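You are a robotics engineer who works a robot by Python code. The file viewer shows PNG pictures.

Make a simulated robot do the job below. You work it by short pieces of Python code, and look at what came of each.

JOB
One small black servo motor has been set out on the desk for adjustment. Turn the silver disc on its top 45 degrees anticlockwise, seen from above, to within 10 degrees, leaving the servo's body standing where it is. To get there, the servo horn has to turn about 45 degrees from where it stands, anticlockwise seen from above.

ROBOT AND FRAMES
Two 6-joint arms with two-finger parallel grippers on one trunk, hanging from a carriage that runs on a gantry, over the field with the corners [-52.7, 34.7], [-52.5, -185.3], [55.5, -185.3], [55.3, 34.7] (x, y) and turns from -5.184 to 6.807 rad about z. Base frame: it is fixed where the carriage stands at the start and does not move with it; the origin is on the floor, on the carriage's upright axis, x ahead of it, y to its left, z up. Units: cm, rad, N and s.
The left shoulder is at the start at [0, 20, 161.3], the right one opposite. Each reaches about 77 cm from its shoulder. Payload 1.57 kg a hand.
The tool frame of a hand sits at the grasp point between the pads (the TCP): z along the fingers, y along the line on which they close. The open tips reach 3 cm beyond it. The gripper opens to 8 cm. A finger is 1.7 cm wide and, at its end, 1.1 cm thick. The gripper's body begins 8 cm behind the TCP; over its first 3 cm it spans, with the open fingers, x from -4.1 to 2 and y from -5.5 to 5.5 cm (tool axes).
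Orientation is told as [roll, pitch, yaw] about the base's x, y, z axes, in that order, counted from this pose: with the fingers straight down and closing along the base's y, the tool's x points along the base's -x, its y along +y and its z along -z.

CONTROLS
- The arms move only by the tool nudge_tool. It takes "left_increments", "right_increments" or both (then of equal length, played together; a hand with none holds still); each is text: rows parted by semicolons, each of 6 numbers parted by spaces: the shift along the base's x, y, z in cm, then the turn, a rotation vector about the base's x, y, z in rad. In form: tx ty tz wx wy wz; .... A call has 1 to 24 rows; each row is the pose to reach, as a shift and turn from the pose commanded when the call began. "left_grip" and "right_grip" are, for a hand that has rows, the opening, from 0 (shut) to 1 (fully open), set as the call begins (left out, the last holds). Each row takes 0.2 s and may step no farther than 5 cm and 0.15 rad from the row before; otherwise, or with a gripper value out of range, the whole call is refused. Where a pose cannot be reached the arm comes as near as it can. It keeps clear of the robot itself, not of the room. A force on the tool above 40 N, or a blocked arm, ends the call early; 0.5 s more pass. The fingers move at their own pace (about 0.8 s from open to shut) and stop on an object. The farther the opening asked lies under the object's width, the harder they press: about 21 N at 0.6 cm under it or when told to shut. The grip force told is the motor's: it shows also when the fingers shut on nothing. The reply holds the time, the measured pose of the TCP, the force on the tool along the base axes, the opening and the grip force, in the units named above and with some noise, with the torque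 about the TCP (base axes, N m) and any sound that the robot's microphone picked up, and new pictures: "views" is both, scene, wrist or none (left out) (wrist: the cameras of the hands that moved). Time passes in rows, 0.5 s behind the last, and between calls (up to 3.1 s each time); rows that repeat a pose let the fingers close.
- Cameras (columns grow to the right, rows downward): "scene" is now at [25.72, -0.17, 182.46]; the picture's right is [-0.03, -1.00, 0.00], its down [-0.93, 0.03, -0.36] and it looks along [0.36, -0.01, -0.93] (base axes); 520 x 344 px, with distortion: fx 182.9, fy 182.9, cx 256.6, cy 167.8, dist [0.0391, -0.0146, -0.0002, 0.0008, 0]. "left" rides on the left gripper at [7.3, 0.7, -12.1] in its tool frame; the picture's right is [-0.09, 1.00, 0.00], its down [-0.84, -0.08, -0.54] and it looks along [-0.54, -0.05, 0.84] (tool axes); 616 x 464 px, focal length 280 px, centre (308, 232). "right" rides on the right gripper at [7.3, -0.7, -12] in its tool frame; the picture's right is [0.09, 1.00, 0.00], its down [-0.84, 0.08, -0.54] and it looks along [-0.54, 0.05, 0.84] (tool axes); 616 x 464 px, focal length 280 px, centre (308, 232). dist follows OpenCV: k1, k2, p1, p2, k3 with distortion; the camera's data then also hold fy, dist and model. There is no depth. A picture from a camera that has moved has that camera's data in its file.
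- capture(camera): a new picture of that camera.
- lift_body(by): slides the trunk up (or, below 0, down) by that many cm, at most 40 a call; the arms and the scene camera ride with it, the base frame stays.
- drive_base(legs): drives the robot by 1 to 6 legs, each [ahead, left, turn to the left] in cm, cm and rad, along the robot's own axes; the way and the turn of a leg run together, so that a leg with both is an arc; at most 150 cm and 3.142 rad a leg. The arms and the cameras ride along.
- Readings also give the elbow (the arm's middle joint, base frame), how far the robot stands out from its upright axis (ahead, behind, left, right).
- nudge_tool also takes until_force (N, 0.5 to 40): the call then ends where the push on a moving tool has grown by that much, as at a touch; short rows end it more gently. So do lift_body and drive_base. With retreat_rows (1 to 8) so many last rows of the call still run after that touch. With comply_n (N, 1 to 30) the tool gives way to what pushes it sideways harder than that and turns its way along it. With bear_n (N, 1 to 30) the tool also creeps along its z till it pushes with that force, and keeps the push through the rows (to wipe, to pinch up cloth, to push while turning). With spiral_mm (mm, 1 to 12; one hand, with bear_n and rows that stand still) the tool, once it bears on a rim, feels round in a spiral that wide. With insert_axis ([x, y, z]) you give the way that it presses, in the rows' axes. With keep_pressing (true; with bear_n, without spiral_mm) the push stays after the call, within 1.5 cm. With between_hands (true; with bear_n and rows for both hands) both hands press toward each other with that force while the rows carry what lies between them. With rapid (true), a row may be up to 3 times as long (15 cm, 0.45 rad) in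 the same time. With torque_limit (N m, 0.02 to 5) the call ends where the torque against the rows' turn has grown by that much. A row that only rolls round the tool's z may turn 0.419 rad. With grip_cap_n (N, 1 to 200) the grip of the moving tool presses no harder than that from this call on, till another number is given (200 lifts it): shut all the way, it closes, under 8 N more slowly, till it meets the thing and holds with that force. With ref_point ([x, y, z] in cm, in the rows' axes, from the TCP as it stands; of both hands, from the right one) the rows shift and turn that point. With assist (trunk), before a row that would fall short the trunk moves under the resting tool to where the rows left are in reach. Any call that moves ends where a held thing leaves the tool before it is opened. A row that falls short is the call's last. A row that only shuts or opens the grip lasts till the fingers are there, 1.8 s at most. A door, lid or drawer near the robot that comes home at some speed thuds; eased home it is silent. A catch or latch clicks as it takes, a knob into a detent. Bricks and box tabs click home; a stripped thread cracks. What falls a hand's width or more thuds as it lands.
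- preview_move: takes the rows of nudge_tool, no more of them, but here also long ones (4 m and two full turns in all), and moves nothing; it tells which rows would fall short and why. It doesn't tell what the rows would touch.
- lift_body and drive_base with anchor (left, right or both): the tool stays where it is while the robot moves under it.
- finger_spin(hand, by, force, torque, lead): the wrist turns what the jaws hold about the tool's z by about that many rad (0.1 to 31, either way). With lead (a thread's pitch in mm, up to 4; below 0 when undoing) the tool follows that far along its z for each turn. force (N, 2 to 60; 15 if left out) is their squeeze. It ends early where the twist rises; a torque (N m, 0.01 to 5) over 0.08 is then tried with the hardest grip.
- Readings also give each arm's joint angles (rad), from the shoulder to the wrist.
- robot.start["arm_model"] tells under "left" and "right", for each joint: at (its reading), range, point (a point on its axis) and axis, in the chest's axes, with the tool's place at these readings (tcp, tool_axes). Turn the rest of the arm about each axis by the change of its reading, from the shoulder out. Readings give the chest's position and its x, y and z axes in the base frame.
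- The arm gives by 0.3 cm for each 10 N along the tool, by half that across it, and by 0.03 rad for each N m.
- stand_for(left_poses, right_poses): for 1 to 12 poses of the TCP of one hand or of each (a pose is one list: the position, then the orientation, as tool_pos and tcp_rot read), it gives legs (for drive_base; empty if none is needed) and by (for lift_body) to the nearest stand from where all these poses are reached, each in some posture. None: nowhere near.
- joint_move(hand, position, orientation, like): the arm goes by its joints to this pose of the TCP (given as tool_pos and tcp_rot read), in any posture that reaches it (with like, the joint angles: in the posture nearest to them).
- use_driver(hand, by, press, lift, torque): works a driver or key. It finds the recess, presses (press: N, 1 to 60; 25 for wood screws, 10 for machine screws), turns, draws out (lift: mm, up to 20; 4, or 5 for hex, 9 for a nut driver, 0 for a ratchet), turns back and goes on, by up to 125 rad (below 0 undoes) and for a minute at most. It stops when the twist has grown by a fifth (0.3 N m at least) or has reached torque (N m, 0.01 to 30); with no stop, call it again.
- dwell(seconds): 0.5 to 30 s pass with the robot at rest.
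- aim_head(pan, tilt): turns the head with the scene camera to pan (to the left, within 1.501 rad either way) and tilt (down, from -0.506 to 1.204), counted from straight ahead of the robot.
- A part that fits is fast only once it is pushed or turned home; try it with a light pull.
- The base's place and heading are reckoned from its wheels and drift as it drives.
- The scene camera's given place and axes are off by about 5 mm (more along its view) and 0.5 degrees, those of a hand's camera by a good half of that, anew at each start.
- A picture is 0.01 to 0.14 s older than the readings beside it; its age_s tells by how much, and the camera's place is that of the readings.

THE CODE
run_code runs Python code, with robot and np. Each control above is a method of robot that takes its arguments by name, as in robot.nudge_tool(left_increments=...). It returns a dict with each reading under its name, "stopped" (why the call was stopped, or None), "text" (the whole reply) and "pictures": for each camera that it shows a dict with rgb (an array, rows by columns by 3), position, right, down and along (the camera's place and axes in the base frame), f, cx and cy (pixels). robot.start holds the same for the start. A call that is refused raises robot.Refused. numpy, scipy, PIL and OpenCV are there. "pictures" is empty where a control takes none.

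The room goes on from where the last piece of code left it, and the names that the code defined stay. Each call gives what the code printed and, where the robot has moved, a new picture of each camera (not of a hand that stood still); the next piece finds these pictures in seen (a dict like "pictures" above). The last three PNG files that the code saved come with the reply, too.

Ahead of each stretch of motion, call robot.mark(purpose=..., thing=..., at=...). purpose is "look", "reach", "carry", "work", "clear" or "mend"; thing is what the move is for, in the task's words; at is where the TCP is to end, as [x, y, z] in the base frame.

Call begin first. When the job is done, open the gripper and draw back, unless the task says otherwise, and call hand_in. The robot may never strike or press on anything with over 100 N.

Request:
begin()

```text
The code runs in /workdir/runs/start0.
clock: 0.0
left_tool_pos: [22.98, 19.99, 93.09]
left_tcp_rot: [-0.001, -0.499, -0.001]
left_contact_force: [-0.2, -0.2, -0.2]
left_wrist_torque: [-0.01, 0.0, 0.01]
left_opening: 7.99
left_gripper_force: 0.0
left_joint angles: [0.002, -0.211, 0.0, 1.047, 0.003, -0.337, -0.003]
left_elbow: [-2.99, 19.87, 131.01]
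right_tool_pos: [24.54, -22.98, 92.92]
right_tcp_rot: [0.001, 0.0, 0.0]
right_contact_force: [0.2, -0.9, 0.2]
right_wrist_torque: [0.0, -0.01, 0.01]
right_opening: 7.99
right_gripper_force: 0.1
right_joint angles: [0.12, 0.136, 0.0, 0.824, 0.0, -0.96, -0.12]
right_elbow: [7.35, -20.72, 131.89]
trunk travel left (down, up): [-61.2, 2.4]
robot x, y, heading: [-0.15, -0.36, -0.001]
stands out: [28.8, 9.4, 26.3, 28.4]
chest position: [0.04, -0.08, 161.34]
chest axes: [[1.0, 0.0, 0.0], [0.0, 1.0, 0.0], [0.0, 0.0, 1.0]]
head pan, tilt: [-0.028, 1.201]
at 0 s; pictures: scene, right, left
```

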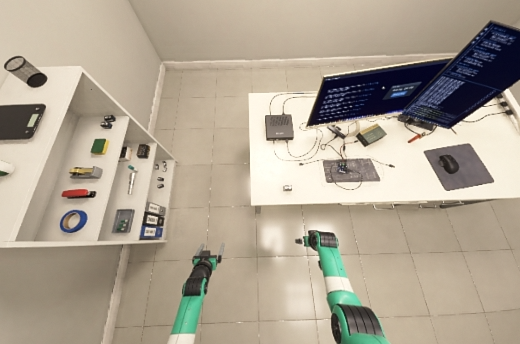

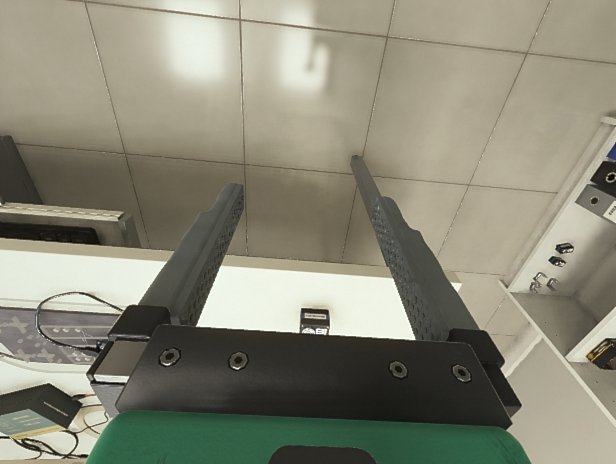

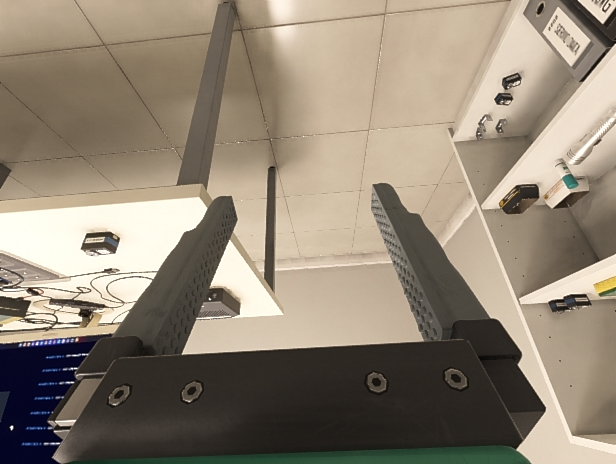

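```python
from PIL import Image
import cv2
S=robot.start
print(S.keys())
for k,p in S['pictures'].items():
    print(k,{a:b for a,b in p.items() if a!='rgb'},p['rgb'].shape)
def crop(p,x0,y0,x1,y1,s,name):
    im=Image.fromarray(np.asarray(p['rgb']).astype(np.uint8)).crop((x0,y0,x1,y1))
    im=im.resize(((x1-x0)*s,(y1-y0)*s),Image.BICUBIC); im.save(name)
P=S['pictures']
crop(P['scene'],240,140,340,220,9,'a.png')
crop(P['right'],280,290,350,350,12,'b.png')
crop(P['left'],65,215,135,275,12,'c.png')
print(S['arm_model'])
```

```text
dict_keys(['stopped', 'text', 'clock', 'left_tool_pos', 'left_tcp_rot', 'left_contact_force', 'left_wrist_torque', 'left_opening', 'left_gripper_force', 'left_joint angles', 'left_elbow', 'right_tool_pos', 'right_tcp_rot', 'right_contact_force', 'right_wrist_torque', 'right_opening', 'right_gripper_force', 'right_joint angles', 'right_elbow', 'trunk travel left (down, up)', 'robot x, y, heading', 'stands out', 'chest position', 'chest axes', 'head pan, tilt', 'pictures', 'arm_model'])
scene {'position': array([ 2.5720e+01, -1.7000e-01,  1.8246e+02]), 'right': array([-0.0285, -0.9996,  0.    ]), 'down': array([-0.9317,  0.0265, -0.3624]), 'along': array([ 0.3622, -0.0103, -0.932 ]), 'f': 182.9, 'cx': 256.6, 'cy': 167.8, 'fy': 182.9, 'dist': array([ 0.0391, -0.0146, -0.0002,  0.0008,  0.    ]), 'model': 'radial', 'age_s': 0.028} (344, 520, 3)
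right {'position': array([ 17.3 , -23.56, 105.03]), 'right': array([-0.0928,  0.9956,  0.0013]), 'down': array([0.8368, 0.0773, 0.542 ]), 'along': array([ 0.5396,  0.0514, -0.8403]), 'f': 279.6, 'cx': 308.0, 'cy': 232.0, 'age_s': 0.034} (464, 616, 3)
left {'position': array([ 10.75,  20.51, 100.17]), 'right': array([0.0796, 0.9958, 0.044 ]), 'down': array([ 0.4747, -0.0767,  0.8768]), 'along': array([ 0.8765, -0.0488, -0.4789]), 'f': 279.6, 'cx': 308.0, 'cy': 232.0, 'age_s': 0.03} (464, 616, 3)
{'left': {'at': [0.00122, -0.21101, 0.0, 1.04702, 0.00279, -0.33598, -0.00367], 'range': [[-1.8675, 1.8675], [-1.15192, 2.16421], [0.0, 0.0], [0.03491, 2.56563], [-2.86234, 2.86234], [-0.95993, 2.00713], [-3.00197, 3.00197]], 'point': [[0.0, 19.96, 9.52], [0.0, 19.96, 0.0], [-1.9, 19.95, -8.88], [-3.08, 19.95, -30.32], [0.26, 19.96, -37.84], [12.13, 19.97, -48.56], [15.48, 19.97, -54.7]], 'axis': [[0.0, 0.0, 1.0], [0.0012, -1.0, 0.0], [0.0, 0.0, 0.0], [0.0012, -1.0, 0.0], [-0.7419, -0.0009, 0.6705], [0.003, -1.0, 0.002], [-0.4794, 0.0003, 0.8776]], 'slides': [False, False, False, False, False, False, False], 'tcp': [22.91, 19.96, -68.3], 'tool_axes': [[-0.8776, 0.0001, -0.4794], [0.0002, 1.0, -0.0002], [0.4794, -0.0003, -0.8776]]}, 'right': {'at': [0.11973, 0.13631, 0.0, 0.8238, 0.0, -0.95993, -0.11973], 'range': [[-1.8675, 1.8675], [-1.15192, 2.16421], [0.0, 0.0], [0.03491, 2.56563], [-2.86234, 2.86234], [-0.95993, 2.00713], [-3.00197, 3.00197]], 'point': [[0.0, -19.96, 9.52], [0.0, -19.96, 0.0], [1.23, -20.1, -9.0], [7.38, -20.84, -29.55], [11.59, -21.35, -36.6], [24.59, -22.91, -45.77], [24.6, -22.91, -52.77]], 'axis': [[0.0, 0.0, -1.0], [-0.1194, -0.9929, 0.0], [0.0, 0.0, 0.0], [-0.1194, -0.9929, 0.0], [0.8134, -0.0978, -0.5735], [-0.1194, -0.9929, 0.0], [0.0001, 0.0, -1.0]],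 'slides': [False, False, False, False, False, False, False], 'tcp': [24.6, -22.91, -68.27], 'tool_axes': [[-1.0, 0.0, -0.0001], [0.0, 1.0, 0.0], [0.0001, 0.0, -1.0]]}}
at 0 s; pictures: a.png, b.png, c.png
```

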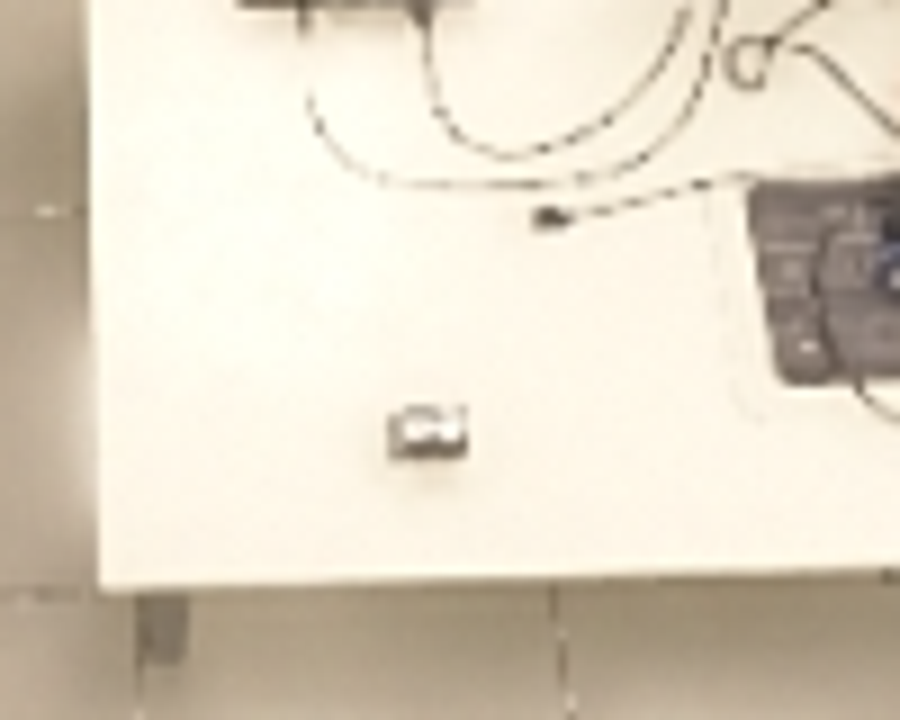

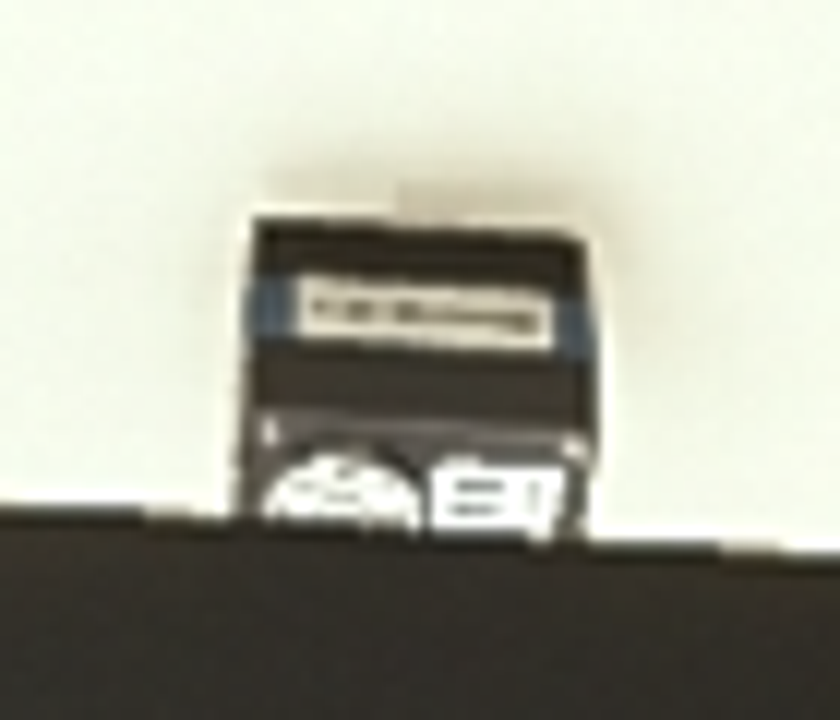

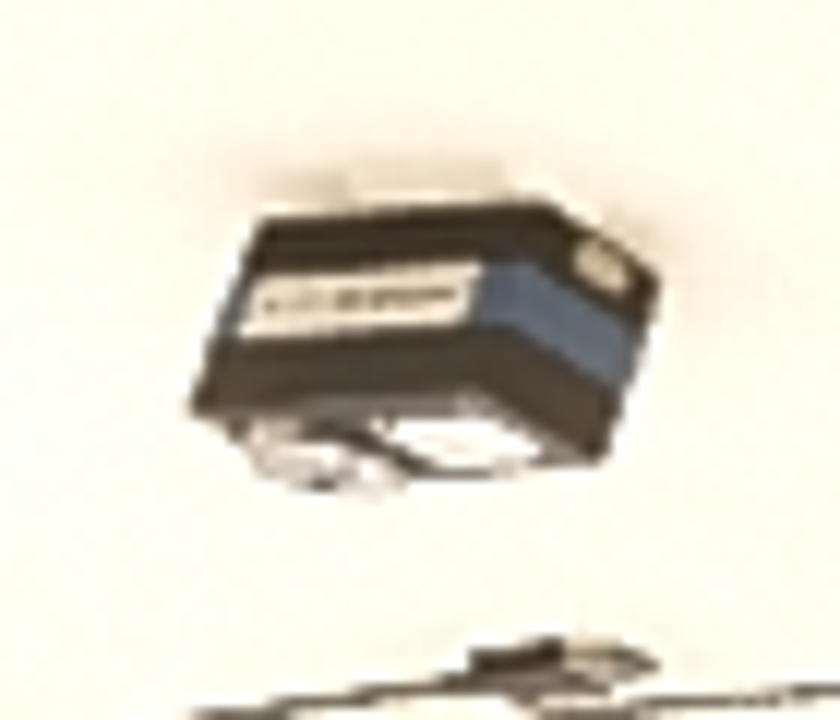

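```python
def ray(p,u,v):
    if 'dist' in p:
        K=np.array([[p['f'],0,p['cx']],[0,p['fy'],p['cy']],[0,0,1]])
        x,y=cv2.undistortPoints(np.array([[[u,v]]],float),K,np.array(p['dist']))[0,0]
    else:
        x,y=(u-p['cx'])/p['f'],(v-p['cy'])/p['f']
    d=np.array(p['along'])+x*np.array(p['right'])+y*np.array(p['down'])
    return np.array(p['position'],float),d/np.linalg.norm(d)
def tri(rs):
    A=np.zeros((3,3));b=np.zeros(3)
    for o,d in rs:
        M=np.eye(3)-np.outer(d,d);A+=M;b+=M@o
    x=np.linalg.solve(A,b)
    return x.round(2),[round(float(np.linalg.norm(np.cross(x-o,d))),2) for o,d in rs]
def onz(p,u,v,z):
    o,d=ray(p,u,v);return o+d*(z-o[2])/d[2]
def proj(p,X):
    X=np.asarray(X,float)-p['position']
    return np.stack([p['cx']+p['f']*(X@p['right'])/(X@p['along']),p['cy']+p['f']*(X@p['down'])/(X@p['along'])],-1)
R=lambda x,y:ray(P['right'],280+x/12,290+y/12)
L=lambda x,y:ray(P['left'],65+x/12,215+y/12)
C=lambda x,y:ray(P['scene'],240+x/9,140+y/9)
print('bot front right',tri([R(255,217),L(262,218)]))
print('bot front left',tri([R(585,235),L(548,203)]))
print('top front right',tri([R(243,408),L(190,412)]))
print('top front left',tri([R(600,432),L(490,392)]))
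print('disc',tri([R(342,512),L(325,462),C(445,430)]))
print('desk corner',tri([ray(P['right'],455,271),ray(P['left'],201,185),C(100,588)]))
for z in (72,75,78): print(z,onz(P['scene'],240+428/9,140+433/9,z), onz(P['left'],65+660/12,215+280/12,z))
```

```text
bot front right (array([ 51.44, -21.39,  74.52]), [0.17, 0.17])
bot front left (array([ 51.46, -16.99,  74.56]), [0.25, 0.25])
top front right (array([ 51.51, -21.47,  77.62]), [0.23, 0.23])
top front left (array([ 51.57, -16.98,  77.62]), [0.24, 0.24])
disc (array([ 53.01, -20.24,  77.93]), [0.27, 0.18, 0.19])
desk corner (array([44.45,  2.34, 71.58]), [0.43, 0.33, 0.35])
72 [ 54.59104062 -20.19088571  72.        ] [ 58.8159342 -21.0050932  72.       ]
75 [ 53.80692762 -19.64713542  75.        ] [ 53.69709137 -16.58389051  75.        ]
78 [ 53.02281462 -19.10338513  78.        ] [ 48.57824853 -12.16268783  78.        ]
at 0 s; pictures: none, as the robot has not moved
```

```python
from scipy.spatial.transform import Rotation as Ro
from scipy.optimize import least_squares
AM=S['arm_model']
R0=np.diag([-1.,1,-1])
def rpy2R(r): return Ro.from_euler('xyz',r).as_matrix()@R0
def R2rpy(M): return Ro.from_matrix(M@R0.T).as_euler('xyz')
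def fk(h,q,pts=False):
    m=AM[h];T=np.eye(4);out=[]
    for i in range(7):
        a=np.array(m['axis'][i],float);p=np.array(m['point'][i],float)
        out.append(T[:3,:3]@p+T[:3,3])
        if np.linalg.norm(a)<.5: continue
        Rm=Ro.from_rotvec(a/np.linalg.norm(a)*(q[i]-m['at'][i])).as_matrix()
        J=np.eye(4);J[:3,:3]=Rm;J[:3,3]=p-Rm@p;T=T@J
    pos=T[:3,:3]@np.array(m['tcp'])+T[:3,3];M=T[:3,:3]@np.array(m['tool_axes']).T
    return (pos,M,np.array(out)) if pts else (pos,M)
idx=[0,1,3,4,5,6]
def ik(h,pos,M,q0):
    rg=np.array(AM[h]['range'])[idx]
    def f(x):
        q=np.zeros(7);q[idx]=x;p,Mm=fk(h,q)
        return np.r_[p-pos,20*Ro.from_matrix(Mm@M.T).as_rotvec()]
    r=least_squares(f,np.clip(np.array(q0)[idx],rg[:,0]+1e-4,rg[:,1]-1e-4),bounds=(rg[:,0],rg[:,1]),max_nfev=60)
    q=np.zeros(7);q[idx]=r.x
    return q,np.linalg.norm(r.fun),np.min(np.minimum(r.x-rg[:,0],rg[:,1]-r.x))
def Lrot(a,top):
    return Ro.from_rotvec([-a,0,0]).as_matrix()@rpy2R([0,0,np.pi/2 if top else -np.pi/2])
for a in (np.radians(45),np.radians(55)):
  for top in (True,False):
    M=Lrot(a,top); tip=np.array([52.9,-18.3,75.7]); tcp=tip-3*M[:,2]
    r=robot.stand_for(left_poses=[list(tcp)+list(R2rpy(M)),list(tcp-6*M[:,2])+list(R2rpy(M))],right_poses=[[52.9,-20.2,80.8,0,0,-.4],[52.9,-20.2,80.8,0,0,.4],[52.9,-20.2,86,0,0,-.4]])
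    print(np.degrees(a),top,R2rpy(M).round(2),r['text'])
```

```text
45.0 True [-0.    0.79  1.57] legs: None
by: None
45.0 False [-0.   -0.79 -1.57] legs: None
by: None
55.0 True [-0.    0.96  1.57] legs: None
by: None
55.0 False [-0.   -0.96 -1.57] legs: None
by: None
at 0 s; pictures: scene
```

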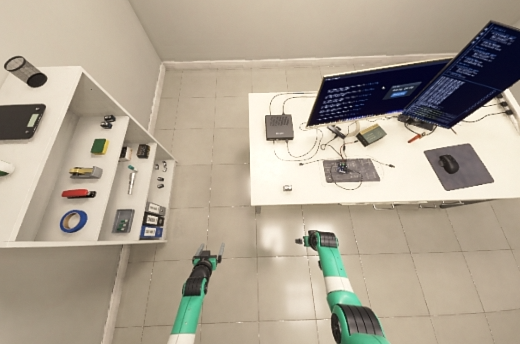

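```python
import itertools,time
# analytic-ish IK: build from the model
def wristc(h):
    return np.array(AM[h]['point'][5])
for h in ('left','right'):
    q=np.zeros(7);p,M,pts=fk(h,q,True);print(h,p.round(2),M.round(2),pts.round(2))
```

```text
left [ -0.    19.95 -76.3 ] [[-1.  0. -0.]
 [ 0.  1.  0.]
 [ 0.  0. -1.]] [[  0.    19.96   9.52]
 [  0.    19.96   0.  ]
 [  0.    19.95  -9.08]
 [  3.34  19.95 -30.29]
 [ -0.    19.96 -37.81]
 [  0.    19.96 -53.81]
 [ -0.    19.96 -60.8 ]]
right [ 1.000e-02 -1.995e+01 -7.629e+01] [[-1.  0. -0.]
 [ 0.  1.  0.]
 [ 0.  0. -1.]] [[ 0.000e+00 -1.996e+01  9.520e+00]
 [ 0.000e+00 -1.996e+01  0.000e+00]
 [ 0.000e+00 -1.995e+01 -9.080e+00]
 [ 3.350e+00 -1.995e+01 -3.029e+01]
 [ 0.000e+00 -1.996e+01 -3.780e+01]
 [-0.000e+00 -1.995e+01 -5.379e+01]
 [ 1.000e-02 -1.995e+01 -6.079e+01]]
at 0 s; pictures: none, as the robot has not moved
```

```python
def Rz(a): c,s=np.cos(a),np.sin(a);return np.array([[c,-s,0],[s,c,0],[0,0,1]])
def Rmy(a): c,s=np.cos(a),np.sin(a);return np.array([[c,0,-s],[0,1,0],[s,0,c]])
l1=np.hypot(3.34,30.29);l2=np.hypot(3.34,23.52);a1=np.arctan2(3.34,30.29);a2=np.arctan2(-3.34,23.52)
wrap=lambda a:(a+np.pi)%(2*np.pi)-np.pi
def aik(h,pos,M,st):
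    # st = x,y,heading,chest z
    B=Rz(st[2]);p=B.T@(np.array(pos)-np.array([st[0],st[1],st[3]]));Mm=B.T@M
    sg=1 if h=='left' else -1
    w=p-22.5*Mm[:,2]-np.array([0,sg*19.96,0]);d=np.linalg.norm(w)
    c=(d*d-l1*l1-l2*l2)/(2*l1*l2)
    if abs(c)>1: return []
    e=np.arccos(c);out=[];rg=np.array(AM[h]['range'])[idx]
    for s in (1,-1):
        yaw=np.arctan2(s*w[1],s*w[0]);r=s*np.hypot(w[0],w[1])
        t1=np.arctan2(r,-w[2])-np.arctan2(l2*np.sin(e),l1+l2*np.cos(e))
        q2=t1-a1;q4=e+a1-a2
        W=(Rz(yaw)@Rmy(q2+q4)).T@Mm@R0.T
        for s2 in (1,-1):
            b=s2*np.arccos(np.clip(W[2,2],-1,1))
            a=np.arctan2(-s2*W[1,2],-s2*W[0,2]);g=np.arctan2(-s2*W[2,1],s2*W[2,0])
            q=np.array([sg*yaw,q2,0,q4,sg*a,b,sg*g])
            out.append((np.min(np.minimum(q[idx]-rg[:,0],rg[:,1]-q[idx])),q))
    return sorted(out,key=lambda t:-t[0])
print(aik('right',S['right_tool_pos'],rpy2R(S['right_tcp_rot']),[0,0,0,161.3]))
print(aik('left',S['left_tool_pos'],rpy2R(S['left_tcp_rot']),[0,0,0,161.3])[0])
RP=[([52.9,-20.2,80.8],rpy2R([0,0,0])),([52.9,-20.2,85],rpy2R([0,0,0]))]
cands=[]
for st in itertools.product(range(10,56,3),range(-40,20,4),np.arange(-1.2,1.21,.3),range(132,160,2)):
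    m=9
    for p,M in RP:
        s=aik('right',p,M,st); m=min(m,s[0][0] if s else -9)
        if m<0: break
    if m>0: cands.append((st,m))
print(len(cands))
for a in (30,40,45,50,55,60):
  for top in (True,False):
    M=Lrot(np.radians(a),top); tcp=np.array([52.9,-18.3,75.7])-3*M[:,2];res=[]
    for st,m in cands:
        s=aik('left',tcp,M,st)
        if s and s[0][0]>0: res.append((min(m,s[0][0]),st,s[0][1]))
    res.sort(key=lambda t:-t[0])
    print(a,top,len(res))
    for r in res[:2]: print('   ',round(r[0],2),np.round(r[1],2),r[2].round(2),aik('right',*RP[0],r[1])[0][1].round(2))
```

```text
[(np.float64(0.0064165651645156085), array([ 0.1233518 ,  0.13829358,  0.        ,  0.81509647,  0.00121699,
       -0.95351343, -0.12405628])), (np.float64(-0.2780356607707595), array([ 0.1233518 ,  0.13829358,  0.        ,  0.81509647, -3.14037566,
        0.95351343,  3.01753637])), (np.float64(-1.1507408565496344), array([-3.01824086, -0.85037523,  0.        ,  0.81509647,  0.02803104,
        0.0354157 ,  2.99022732])), (np.float64(-1.1507408565496344), array([-3.01824086, -0.85037523,  0.        ,  0.81509647, -3.11356161,
       -0.0354157 , -0.15136533]))]
(np.float64(0.6159484340604136), array([ 0.0051804 , -0.21256271,  0.        ,  1.05550896,  0.01173553,
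       -0.34398157, -0.01647492]))
2327
30 True 432
    0.23 [ 55. -12.   0. 150.] [ 1.42 -0.45  0.    0.45  0.16 -0.52 -0.  ] [ 1.39 -0.78  0.    1.21 -0.   -0.43 -1.39]
    0.23 [ 52.  -12.    0.3 150. ] [-1.38  0.11  0.    0.36 -1.57  0.24 -2.  ] [ 1.44 -0.78  0.    1.21 -0.   -0.43 -1.14]
30 False 433
    0.23 [ 52.  -12.    0.3 150. ] [-1.38  0.11  0.    0.36 -1.57  0.24  1.14] [ 1.44 -0.78  0.    1.21 -0.   -0.43 -1.14]
    0.22 [ 52. -12.   0. 150.] [-1.5   0.05  0.    0.46 -1.24  0.04  1.18] [ 1.65 -0.77  0.    1.21 -0.   -0.44 -1.65]
40 True 235
    0.18 [ 55.  -12.   -0.3 148. ] [ 1.14 -0.39  0.    0.38  0.74 -0.69 -0.01] [ 1.61 -0.84  0.    1.37 -0.   -0.52 -1.91]
    0.17 [ 52.  -12.    0.3 148. ] [-1.22  0.01  0.    0.45 -1.29  0.42 -2.41] [ 1.44 -0.85  0.    1.36 -0.   -0.51 -1.14]
40 False 240
    0.18 [ 55.  -12.   -0.3 148. ] [ 1.14 -0.39  0.    0.38 -2.41  0.69 -0.01] [ 1.61 -0.84  0.    1.37 -0.   -0.52 -1.91]
    0.17 [ 52. -12.   0. 148.] [-1.48 -0.05  0.    0.54 -0.27  0.22  0.2 ] [ 1.65 -0.85  0.    1.36 -0.   -0.51 -1.65]
45 True 122
    0.15 [ 52.   -8.    0.3 146. ] [-1.33  0.04  0.    0.47 -1.1   0.42 -2.48] [ 1.24 -0.86  0.    1.54 -0.   -0.68 -0.94]
    0.14 [ 55.   -8.    0.3 146. ] [-1.55 -0.02  0.    0.55 -0.81  0.32 -2.59] [ 1.01 -0.89  0.    1.51 -0.   -0.62 -0.71]
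45 False 128
    0.15 [ 52.   -8.    0.3 146. ] [-1.33  0.04  0.    0.47 -1.1   0.42  0.67] [ 1.24 -0.86  0.    1.54 -0.   -0.68 -0.94]
    0.14 [ 55.   -8.    0.3 146. ] [-1.55 -0.02  0.    0.55 -0.81  0.32  0.55] [ 1.01 -0.89  0.    1.51 -0.   -0.62 -0.71]
50 True 62
    0.1 [ 55.   -4.    0.3 144. ] [-1.6   0.06  0.    0.49  2.55 -0.37  0.39] [ 0.64 -0.91  0.    1.66 -0.   -0.74 -0.34]
    0.1 [ 52.   -8.    0.3 144. ] [-1.27 -0.05  0.    0.63 -1.19  0.49 -2.41] [ 1.24 -0.91  0.    1.66 -0.   -0.74 -0.94]
50 False 63
    0.1 [ 55.   -4.    0.3 144. ] [-1.6   0.06  0.    0.49 -0.6   0.37  0.39] [ 0.64 -0.91  0.    1.66 -0.   -0.74 -0.34]
    0.1 [ 52.   -8.    0.3 144. ] [-1.27 -0.05  0.    0.63 -1.19  0.49  0.73] [ 1.24 -0.91  0.    1.66 -0.   -0.74 -0.94]
55 True 20
    0.05 [ 49.   -8.    0.6 142. ] [-0.97  0.16  0.    0.34 -1.59  0.87 -2.52] [ 1.13 -0.97  0.    1.77 -0.   -0.8  -0.53]
    0.05 [ 55.   -4.    0.3 142. ] [-1.58 -0.03  0.    0.63  2.51 -0.41  0.42] [ 0.64 -0.97  0.    1.77 -0.   -0.8  -0.34]
55 False 25
    0.06 [ 52. -12.   0. 144.] [-1.4  -0.1   0.    0.46 -0.24  0.61  0.1 ] [ 1.65 -0.97  0.    1.61 -0.   -0.64 -1.65]
    0.06 [ 55. -12.   0. 144.] [ 1.2  -0.3   0.    0.44 -2.8   1.09  0.06] [ 1.39 -0.97  0.    1.61 -0.   -0.63 -1.39]
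60 True 7
    0.03 [ 55.  -8.   0. 142.] [-1.82  0.02  0.    0.3  -2.81 -0.73 -0.12] [ 1.31 -0.96  0.    1.77 -0.   -0.82 -1.31]
    0.03 [ 55.   -8.    0.3 142. ] [-1.39  0.    0.    0.34  2.52 -0.75  0.23] [ 1.01 -1.01  0.    1.74 -0.   -0.73 -0.71]
60 False 9
    0.03 [ 55.  -8.   0. 142.] [-1.82  0.02  0.    0.3   0.33  0.73 -0.12] [ 1.31 -0.96  0.    1.77 -0.   -0.82 -1.31]
    0.03 [ 55.   -8.    0.3 142. ] [-1.39  0.    0.    0.34 -0.63  0.75  0.23] [ 1.01 -1.01  0.    1.74 -0.   -0.73 -0.71]
at 0 s; pictures: none, as the robot has not moved
```

```python
def show(r):
    print(r['text'])
robot.mark(purpose='reach',thing='silver disc on the servo',at=[53.0,-20.2,92.9])
r=robot.drive_base(legs=[[28.6,2.8,0]]);show(r)
c=robot.capture(camera='right');V1=c['pictures']['right']
u,v=proj(V1,[53,-19.3,77]).astype(int);print(u,v,V1['position'])
crop(V1,u-45,v-40,u+45,v+40,10,'a.png')
```

```text
clock: 2.1
left_tool_pos: [51.34, 22.66, 92.98]
left_tcp_rot: [-0.001, -0.499, -0.002]
left_contact_force: [0.6, -0.5, -0.7]
left_wrist_torque: [-0.03, 0.0, 0.02]
left_opening: 7.99
left_gripper_force: 0.1
left_joint angles: [0.002, -0.211, 0.0, 1.047, 0.003, -0.337, -0.003]
left_elbow: [25.31, 22.67, 131.14]
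right_tool_pos: [52.97, -20.21, 92.96]
right_tcp_rot: [0.001, 0.0, -0.002]
right_contact_force: [0.4, 1.1, -0.4]
right_wrist_torque: [-0.01, 0.06, -0.02]
right_opening: 7.99
right_gripper_force: 0.0
right_joint angles: [0.12, 0.136, 0.0, 0.824, 0.0, -0.96, -0.12]
right_elbow: [35.76, -17.83, 131.82]
trunk travel left (down, up): [-61.2, 2.4]
robot x, y, heading: [28.62, 2.72, 0.001]
stands out: [28.8, 9.4, 26.3, 28.4]
chest position: [28.48, 2.85, 161.22]
chest axes: [[1.0, -0.0017, 0.0], [0.0017, 1.0, 0.0], [0.0, 0.0, 1.0]]
head pan, tilt: [-0.028, 1.201]
315 141 [ 45.69 -20.74 105.08]
at 2 s; pictures: scene, right, left, a.png
```

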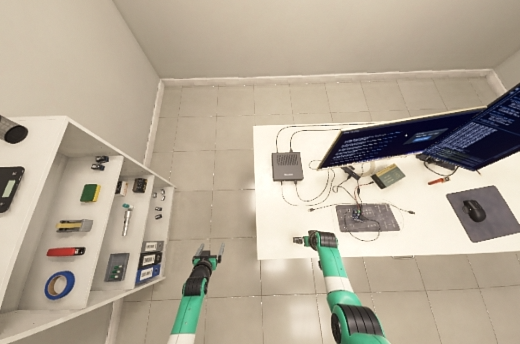

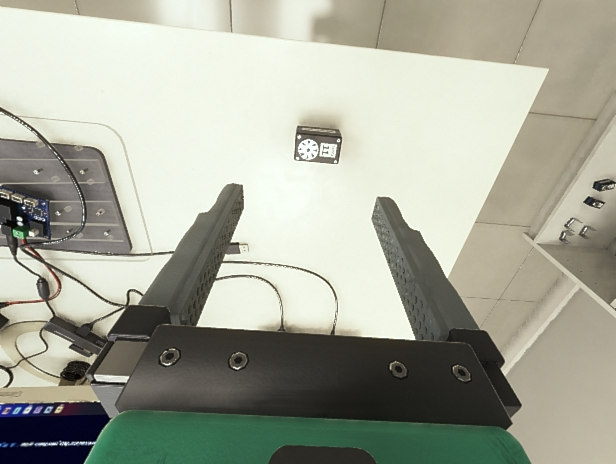

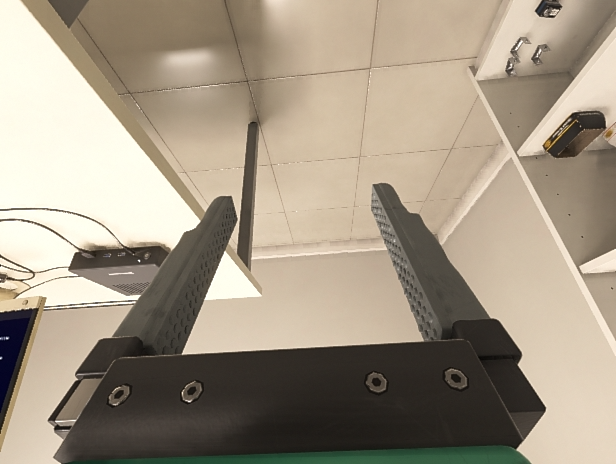

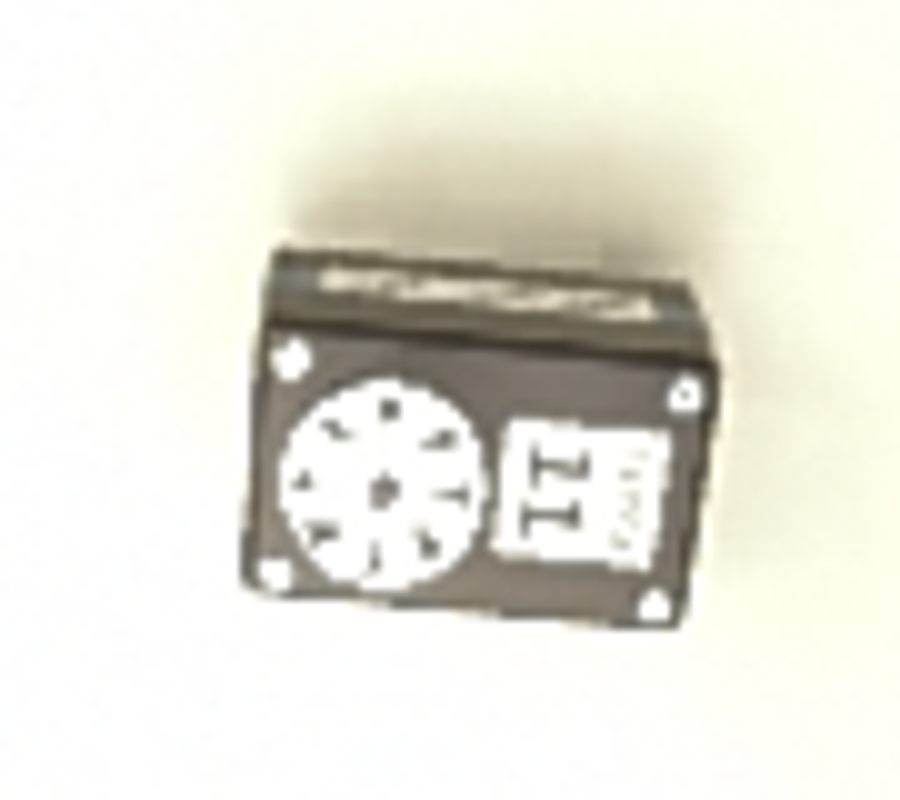

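```python
A=lambda x,y:ray(V1,270+x/10,101+y/10)
print('bot front right',tri([R(255,217),L(262,218),A(275,247)]))
print('bot front left',tri([R(585,235),L(548,203),A(693,285)]))
print('top front right',tri([R(243,408),L(190,412),A(262,320)]))
print('top front left',tri([R(600,432),L(490,392),A(722,360)]))
print('disc',tri([R(342,512),L(325,462),A(384,487)]),tri([R(342,512),A(384,487)]))
for x,y in [(262,320),(722,360),(682,630),(240,590)]: print(onz(V1,270+x/10,101+y/10,77.7).round(2))
for x,y in [(280,480),(488,495),(392,378),(372,590)]: print(onz(V1,270+x/10,101+y/10,78.1).round(2))
# fingertip corners in the tool's terms
for u,v in [(226,183.5),(243.5,185),(377,196),(391,197.5)]: print((onz(V1,u,v,89.96)-np.array([52.97,-20.21,0])).round(2))
```

```text
bot front right (array([ 51.94, -21.43,  74.3 ]), [0.34, 0.3, 0.39])
bot front left (array([ 51.92, -16.99,  74.37]), [0.41, 0.29, 0.37])
top front right (array([ 51.96, -21.47,  77.44]), [0.37, 0.3, 0.38])
top front left (array([ 51.96, -16.99,  77.48]), [0.38, 0.26, 0.32])
disc (array([ 53.24, -20.17,  77.88]), [0.34, 0.34, 0.44]) (array([ 53.94, -19.99,  76.91]), [0.04, 0.04])
[ 52.23 -21.26  77.7 ]
[ 52.2  -16.86  77.7 ]
[ 54.87 -16.84  77.7 ]
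[ 54.86 -21.3   77.7 ]
[ 53.61 -20.98  78.1 ]
[ 53.57 -18.97  78.1 ]
[ 52.56 -20.    78.1 ]
[ 54.61 -20.    78.1 ]
[-0.47 -4.67 89.96]
[-0.47 -3.66 89.96]
[-0.49  4.21 89.96]
[-0.47  5.06 89.96]
at 2 s; pictures: none, as the robot has not moved
```

```python
def rows(L): return '; '.join(' '.join('%.4f'%x for x in r) for r in L)
print(robot.preview_move(right_increments=rows([[0.3,0,-d,0,0,-0.39*min(1,d/2)] for d in (1,2,2.5,3,3.5,4,5,6)]))['text'])
crop(V1,190,170,260,250,10,'b.png');crop(V1,360,180,430,260,10,'c.png')
```

```text
right hand would fall short: row 4, 5, 6, 7, 8 (row 4: the arm is stretched; short by 0.7 cm and 0.0 rad; the last pose is in reach with the trunk moved by -5.0 cm; with assist the robot looks for a place from which the rows are in reach)
at 2 s; pictures: scene, b.png, c.png
```

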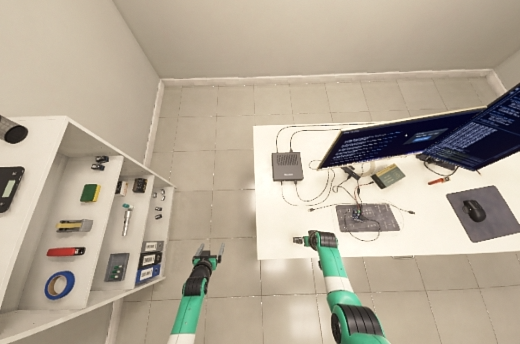

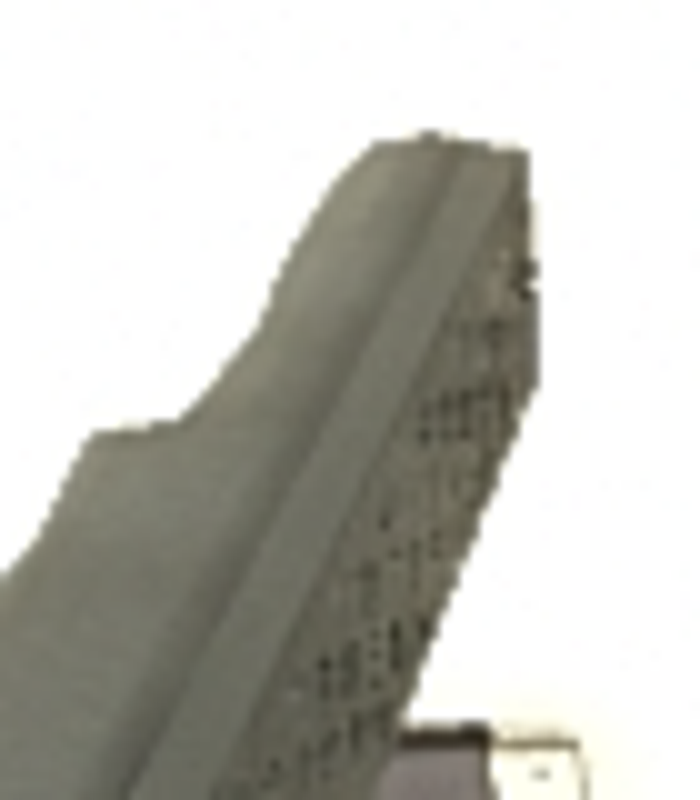

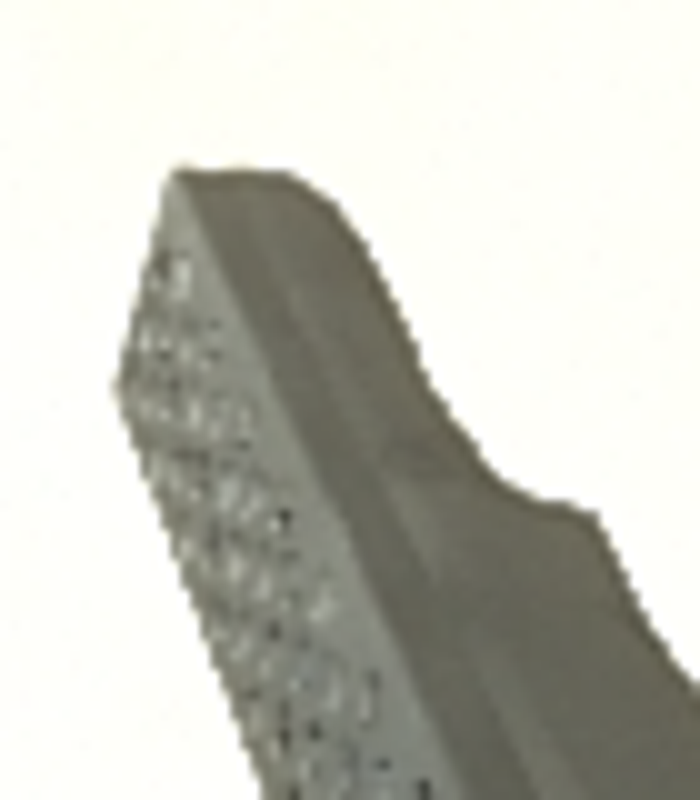

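```python
robot.mark(purpose='reach',thing='silver disc on the servo',at=[53.0,-20.2,82.0])
r=robot.lift_body(by=-11.0);show(r)
c=robot.capture(camera='right');V2=c['pictures']['right']
u,v=proj(V2,[53.3,-19.2,77.5]).astype(int);print(u,v,V2['position'])
crop(V2,275,150,375,230,10,'a.png')
```

```text
clock: 4.0
left_tool_pos: [51.5, 22.7, 82.02]
left_tcp_rot: [-0.001, -0.499, -0.002]
left_contact_force: [1.0, 0.3, 1.0]
left_wrist_torque: [0.01, 0.0, 0.0]
left_opening: 7.99
left_gripper_force: 0.0
left_joint angles: [0.002, -0.213, 0.0, 1.052, 0.002, -0.34, -0.003]
left_elbow: [25.45, 22.42, 119.81]
right_tool_pos: [53.06, -20.31, 82.12]
right_tcp_rot: [0.001, 0.0, -0.002]
right_contact_force: [0.1, -0.3, 0.3]
right_wrist_torque: [0.01, 0.01, -0.07]
right_opening: 7.99
right_gripper_force: 0.1
right_joint angles: [0.12, 0.133, 0.0, 0.834, 0.0, -0.967, -0.12]
right_elbow: [35.61, -18.07, 120.65]
trunk travel left (down, up): [-50.2, 13.4]
robot x, y, heading: [28.67, 2.73, 0.001]
stands out: [28.8, 9.4, 26.3, 28.4]
chest position: [28.5, 2.76, 150.2]
chest axes: [[1.0, -0.0017, 0.0001], [0.0017, 1.0, 0.0], [-0.0001, 0.0, 1.0]]
head pan, tilt: [-0.028, 1.201]
321 192 [ 45.74 -20.77  94.12]
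at 4 s; pictures: scene, right, left, a.png
```

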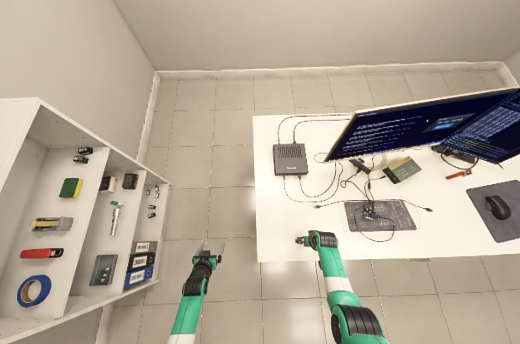

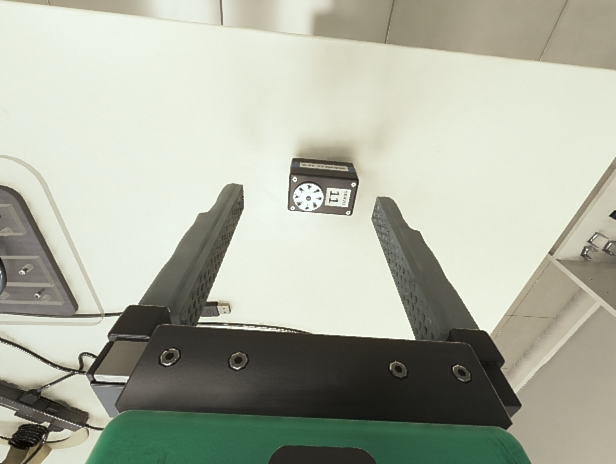

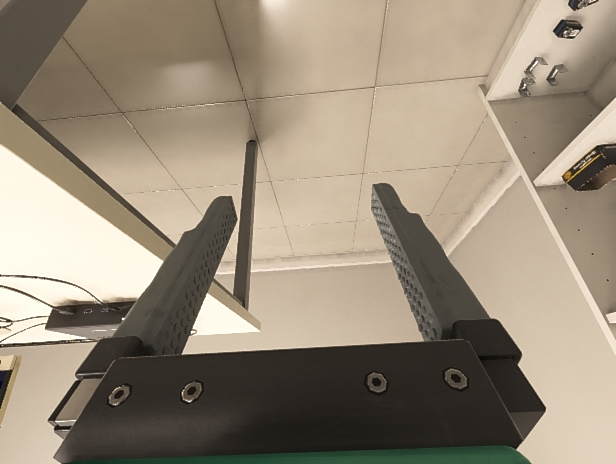

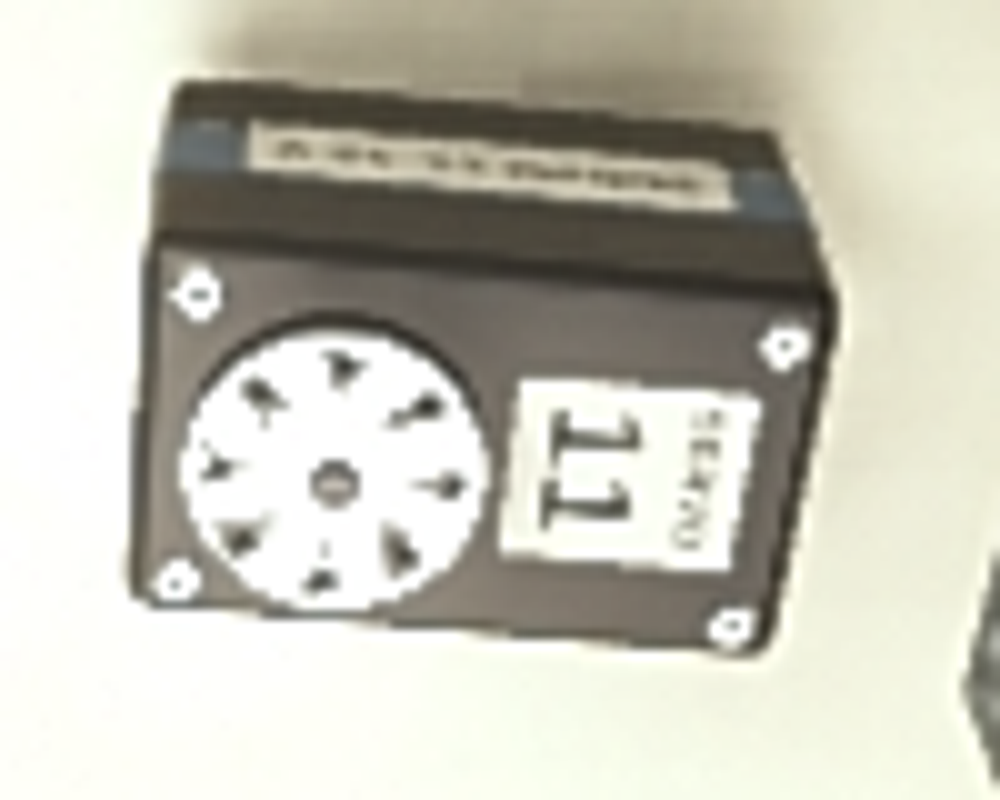

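```python
def avgcap(n=8):
    cs=[robot.capture(camera='right') for _ in range(n)]
    ps=[c['pictures']['right'] for c in cs]
    p=dict(ps[0]);p['rgb']=np.mean([np.asarray(q['rgb'],float) for q in ps],0)
    for k in ('position','right','down','along'): p[k]=np.mean([q[k] for q in ps],0)
    p['sd']=np.std([q['position'] for q in ps],0)
    if 'right_tool_pos' in cs[0]:
        p['tcp']=np.mean([c['right_tool_pos'] for c in cs],0);p['rot']=np.mean([c['right_tcp_rot'] for c in cs],0)
    p['clock']=cs[-1].get('clock')
    return p
V2=avgcap(4);print(V2['position'],V2['sd'],V2.get('tcp'),V2['clock'])
B=lambda x,y:ray(V2,275+x/10,150+y/10)
s1=[(290,358),(686,394),(654,607),(275,573),(384,490)];s2=[(197,294),(784,345),(732,625),(175,581),(335,482)]
for a,b in zip(s1,s2): print(tri([A(*a),B(*b)]))
for z in (76.5,77,77.5,78):
    p1=np.array([onz(V1,270+x/10,101+y/10,z) for x,y in s1]);p2=np.array([onz(V2,275+x/10,150+y/10,z) for x,y in s2])
    print(z,[round(np.linalg.norm(p[0]-p[2])+np.linalg.norm(p[1]-p[3]),3) for p in (p1,p2)],p1[:4].mean(0).round(2),p2[:4].mean(0).round(2))
tips=[(242.8,185.2),(243.8,208.5),(377.3,197),(371.5,218.8)]
zc=V2['position'][2]
T=np.array([onz(V2,u,v,zc-15.1) for u,v in tips]);print(T.round(2),T.mean(0))
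for z in (77.2,77.4,77.6,77.8,78): print(z,np.array([onz(V2,275+x/10,150+y/10,z) for x,y in [(180,462),(490,482),(342,328),(325,612)]]).round(2).tolist())
```

```text
[ 45.74 -20.77  94.12] [0. 0. 0.] None None
(array([ 52.64, -20.98,  77.39]), [0.01, 0.01])
(array([ 52.69, -17.13,  77.22]), [0.05, 0.05])
(array([ 54.89, -17.09,  77.01]), [0.03, 0.03])
(array([ 54.84, -20.99,  77.14]), [0.02, 0.02])
(array([ 53.76, -19.98,  77.61]), [0.02, 0.02])
76.5 [np.float64(9.089), np.float64(9.089)] [ 53.95 -18.99  76.5 ] [ 54.09 -19.01  76.5 ]
77 [np.float64(8.93), np.float64(8.831)] [ 53.81 -19.02  77.  ] [ 53.86 -19.06  77.  ]
77.5 [np.float64(8.771), np.float64(8.573)] [ 53.66 -19.05  77.5 ] [ 53.62 -19.11  77.5 ]
78 [np.float64(8.612), np.float64(8.315)] [ 53.52 -19.08  78.  ] [ 53.38 -19.16  78.  ]
[[ 52.6  -23.95  79.02]
 [ 54.13 -23.94  79.02]
 [ 52.63 -16.    79.02]
 [ 54.14 -16.02  79.02]] [ 53.37280501 -19.9777384   79.02      ]
77.2 [[53.91, -21.03, 77.2], [53.87, -18.96, 77.2], [52.86, -20.04, 77.2], [54.95, -19.97, 77.2]]
77.4 [[53.81, -21.03, 77.4], [53.77, -18.98, 77.4], [52.78, -20.05, 77.4], [54.85, -19.97, 77.4]]
77.6 [[53.72, -21.02, 77.6], [53.68, -19.0, 77.6], [52.7, -20.06, 77.6], [54.74, -19.98, 77.6]]
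77.8 [[53.62, -21.02, 77.8], [53.58, -19.02, 77.8], [52.61, -20.07, 77.8], [54.63, -19.99, 77.8]]
78 [[53.52, -21.02, 78.0], [53.49, -19.04, 78.0], [52.53, -20.08, 78.0], [54.52, -20.0, 78.0]]
at 4 s; pictures: none, as the robot has not moved
```

```python
def brief(r):
    print({k:r[k] for k in ('clock','stopped','right_tool_pos','right_tcp_rot','right_contact_force','right_wrist_torque','right_opening','right_gripper_force','right_joint angles','chest position') if k in r})
    for l in r['text'].split('\n'):
        if not l.startswith(('left_','right_tool','right_tcp','right_opening','right_gripper','right_joint','right_elbow','chest','head','stands','robot x','trunk','clock')): print('  |',l)
robot.mark(purpose='reach',thing='silver disc on the servo',at=[53.38,-20.25,80.3])
r=robot.lift_body(by=-0.7);brief(r)
ss=lambda n:[(1-np.cos(np.pi*i/n))/2 for i in range(1,n+1)]
r=robot.nudge_tool(right_increments=rows([[0.38*s,-0.03*s,-0.55*s,0,0,-0.39*s] for s in ss(6)]),right_grip=0.37);brief(r)
V3=avgcap(2);crop(V3,260,150,370,240,9,'a.png')
```

```text
{'clock': 4.8, 'stopped': None, 'right_tool_pos': [53.09, -20.18, 81.39], 'right_tcp_rot': [0.001, 0.0, -0.002], 'right_contact_force': [-0.4, -0.1, -0.1], 'right_wrist_torque': [-0.03, -0.01, 0.0], 'right_opening': 7.99, 'right_gripper_force': 0.0, 'right_joint angles': [0.12, 0.136, 0.0, 0.826, 0.0, -0.962, -0.12], 'chest position': [28.54, 2.87, 149.58]}
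  | right_contact_force: [-0.4, -0.1, -0.1]
  | right_wrist_torque: [-0.03, -0.01, 0.0]
{'clock': 6.3, 'stopped': None, 'right_tool_pos': [53.39, -20.2, 80.73], 'right_tcp_rot': [0.001, 0.001, -0.388], 'right_contact_force': [-0.3, 0.4, -0.1], 'right_wrist_torque': [0.02, -0.03, -0.03], 'right_opening': 2.88, 'right_gripper_force': 0.1, 'right_joint angles': [0.119, 0.176, 0.0, 0.731, 0.0, -0.909, 0.269], 'chest position': [28.54, 2.87, 149.59]}
  | right_contact_force: [-0.3, 0.4, -0.1]
  | right_wrist_torque: [0.02, -0.03, -0.03]
  | right joints allow a turn about the tool's z of: [2.618, -3.142]
at 6 s; pictures: scene, right, left, a.png
```

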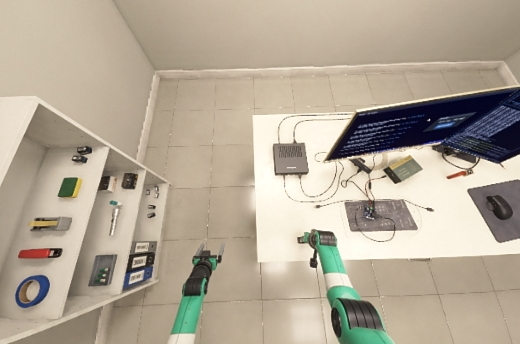

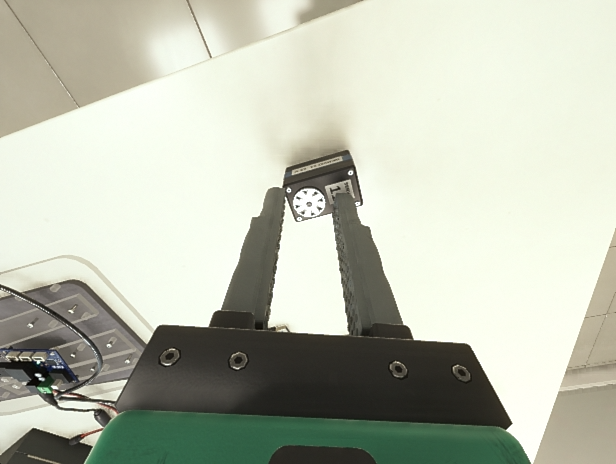

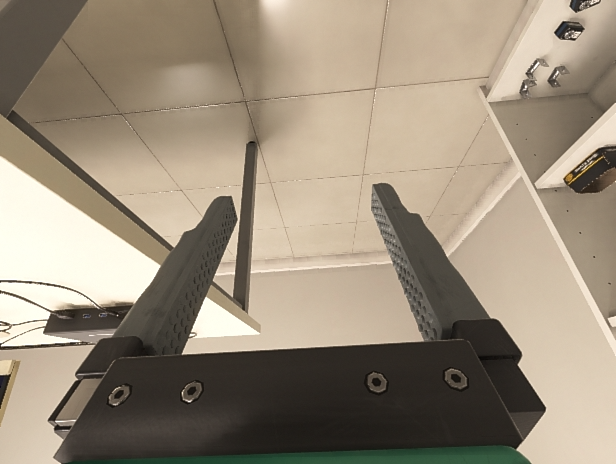

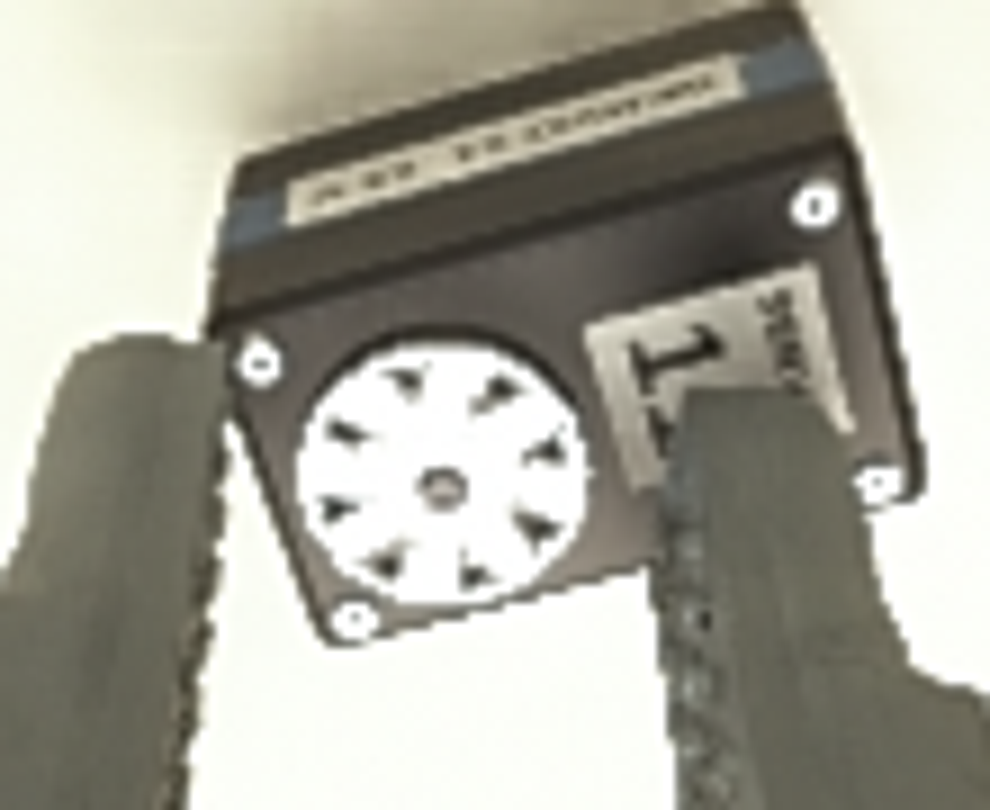

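```python
def rect(p,z,c=(53.7,-19.4),half=3.2,n=640):
    # top view: up = +x, left = +y
    g=(np.arange(n)+.5)/n*2*half-half
    X=c[0]-g[:,None]+0*g[None,:];Y=c[1]-g[None,:]+0*g[:,None]
    uv=proj(p,np.stack([X,Y,np.full_like(X,z)],-1))-.5
    return np.clip(cv2.remap(np.asarray(p['rgb'],np.float32),uv[...,0].astype(np.float32),uv[...,1].astype(np.float32),cv2.INTER_CUBIC),0,255).astype(np.uint8)
px=lambda x,y:(260+x/9,150+y/9)
print(V3['position'])
zc=V3['position'][2]
for d in (15.1,15.2):
    T=np.array([onz(V3,u,v,zc-d) for u,v in tips]);print('open tips mid',T.mean(0).round(2))
    T2=np.array([onz(V3,*px(x,y),zc-d) for x,y in [(228,343),(685,392),(648,575)]]);print(T2.round(2),np.linalg.norm(T2[0]-T2[1]),((T2[0]+T2[2])/2).round(2))
h3=[(405,380),(497,388),(548,450),(540,530),(473,577),(388,568),(335,508),(343,430)]
h2=[(342,367),(428,405),(450,485),(403,556),(320,581),(241,542),(214,467),(258,393)]
for z in (77.3,77.5,77.7):
    H3=np.array([onz(V3,*px(x,y),z) for x,y in h3]);H2=np.array([onz(V2,275+x/10,150+y/10,z) for x,y in h2])
    print(z,H3.mean(0).round(2),H2.mean(0).round(2))
def ang8(H): d=H-H.mean(0);return np.degrees(np.angle(np.mean(np.exp(8j*np.arctan2(d[:,1],d[:,0])))))/8
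print(ang8(H3),ang8(H2))
Image.fromarray(np.hstack([rect(V2,77.5),rect(V3,77.5)])).save('b.png')
```

```text
[ 46.36 -18.15  92.86]
open tips mid [ 53.69 -20.3   77.76]
[[ 52.37 -21.38  77.76]
 [ 53.57 -18.63  77.76]
 [ 54.82 -19.2   77.76]] 3.001440644721303 [ 53.6  -20.29  77.76]
open tips mid [ 53.74 -20.32  77.66]
[[ 52.41 -21.4   77.66]
 [ 53.61 -18.63  77.66]
 [ 54.88 -19.21  77.66]] 3.0213177350837 [ 53.64 -20.31  77.66]
77.3 [ 53.94 -20.41  77.3 ] [ 53.87 -20.02  77.3 ]
77.5 [ 53.85 -20.39  77.5 ] [ 53.77 -20.03  77.5 ]
77.7 [ 53.75 -20.36  77.7 ] [ 53.68 -20.03  77.7 ]
-0.3423277780442239 -0.3643180507575982
at 6 s; pictures: b.png
```

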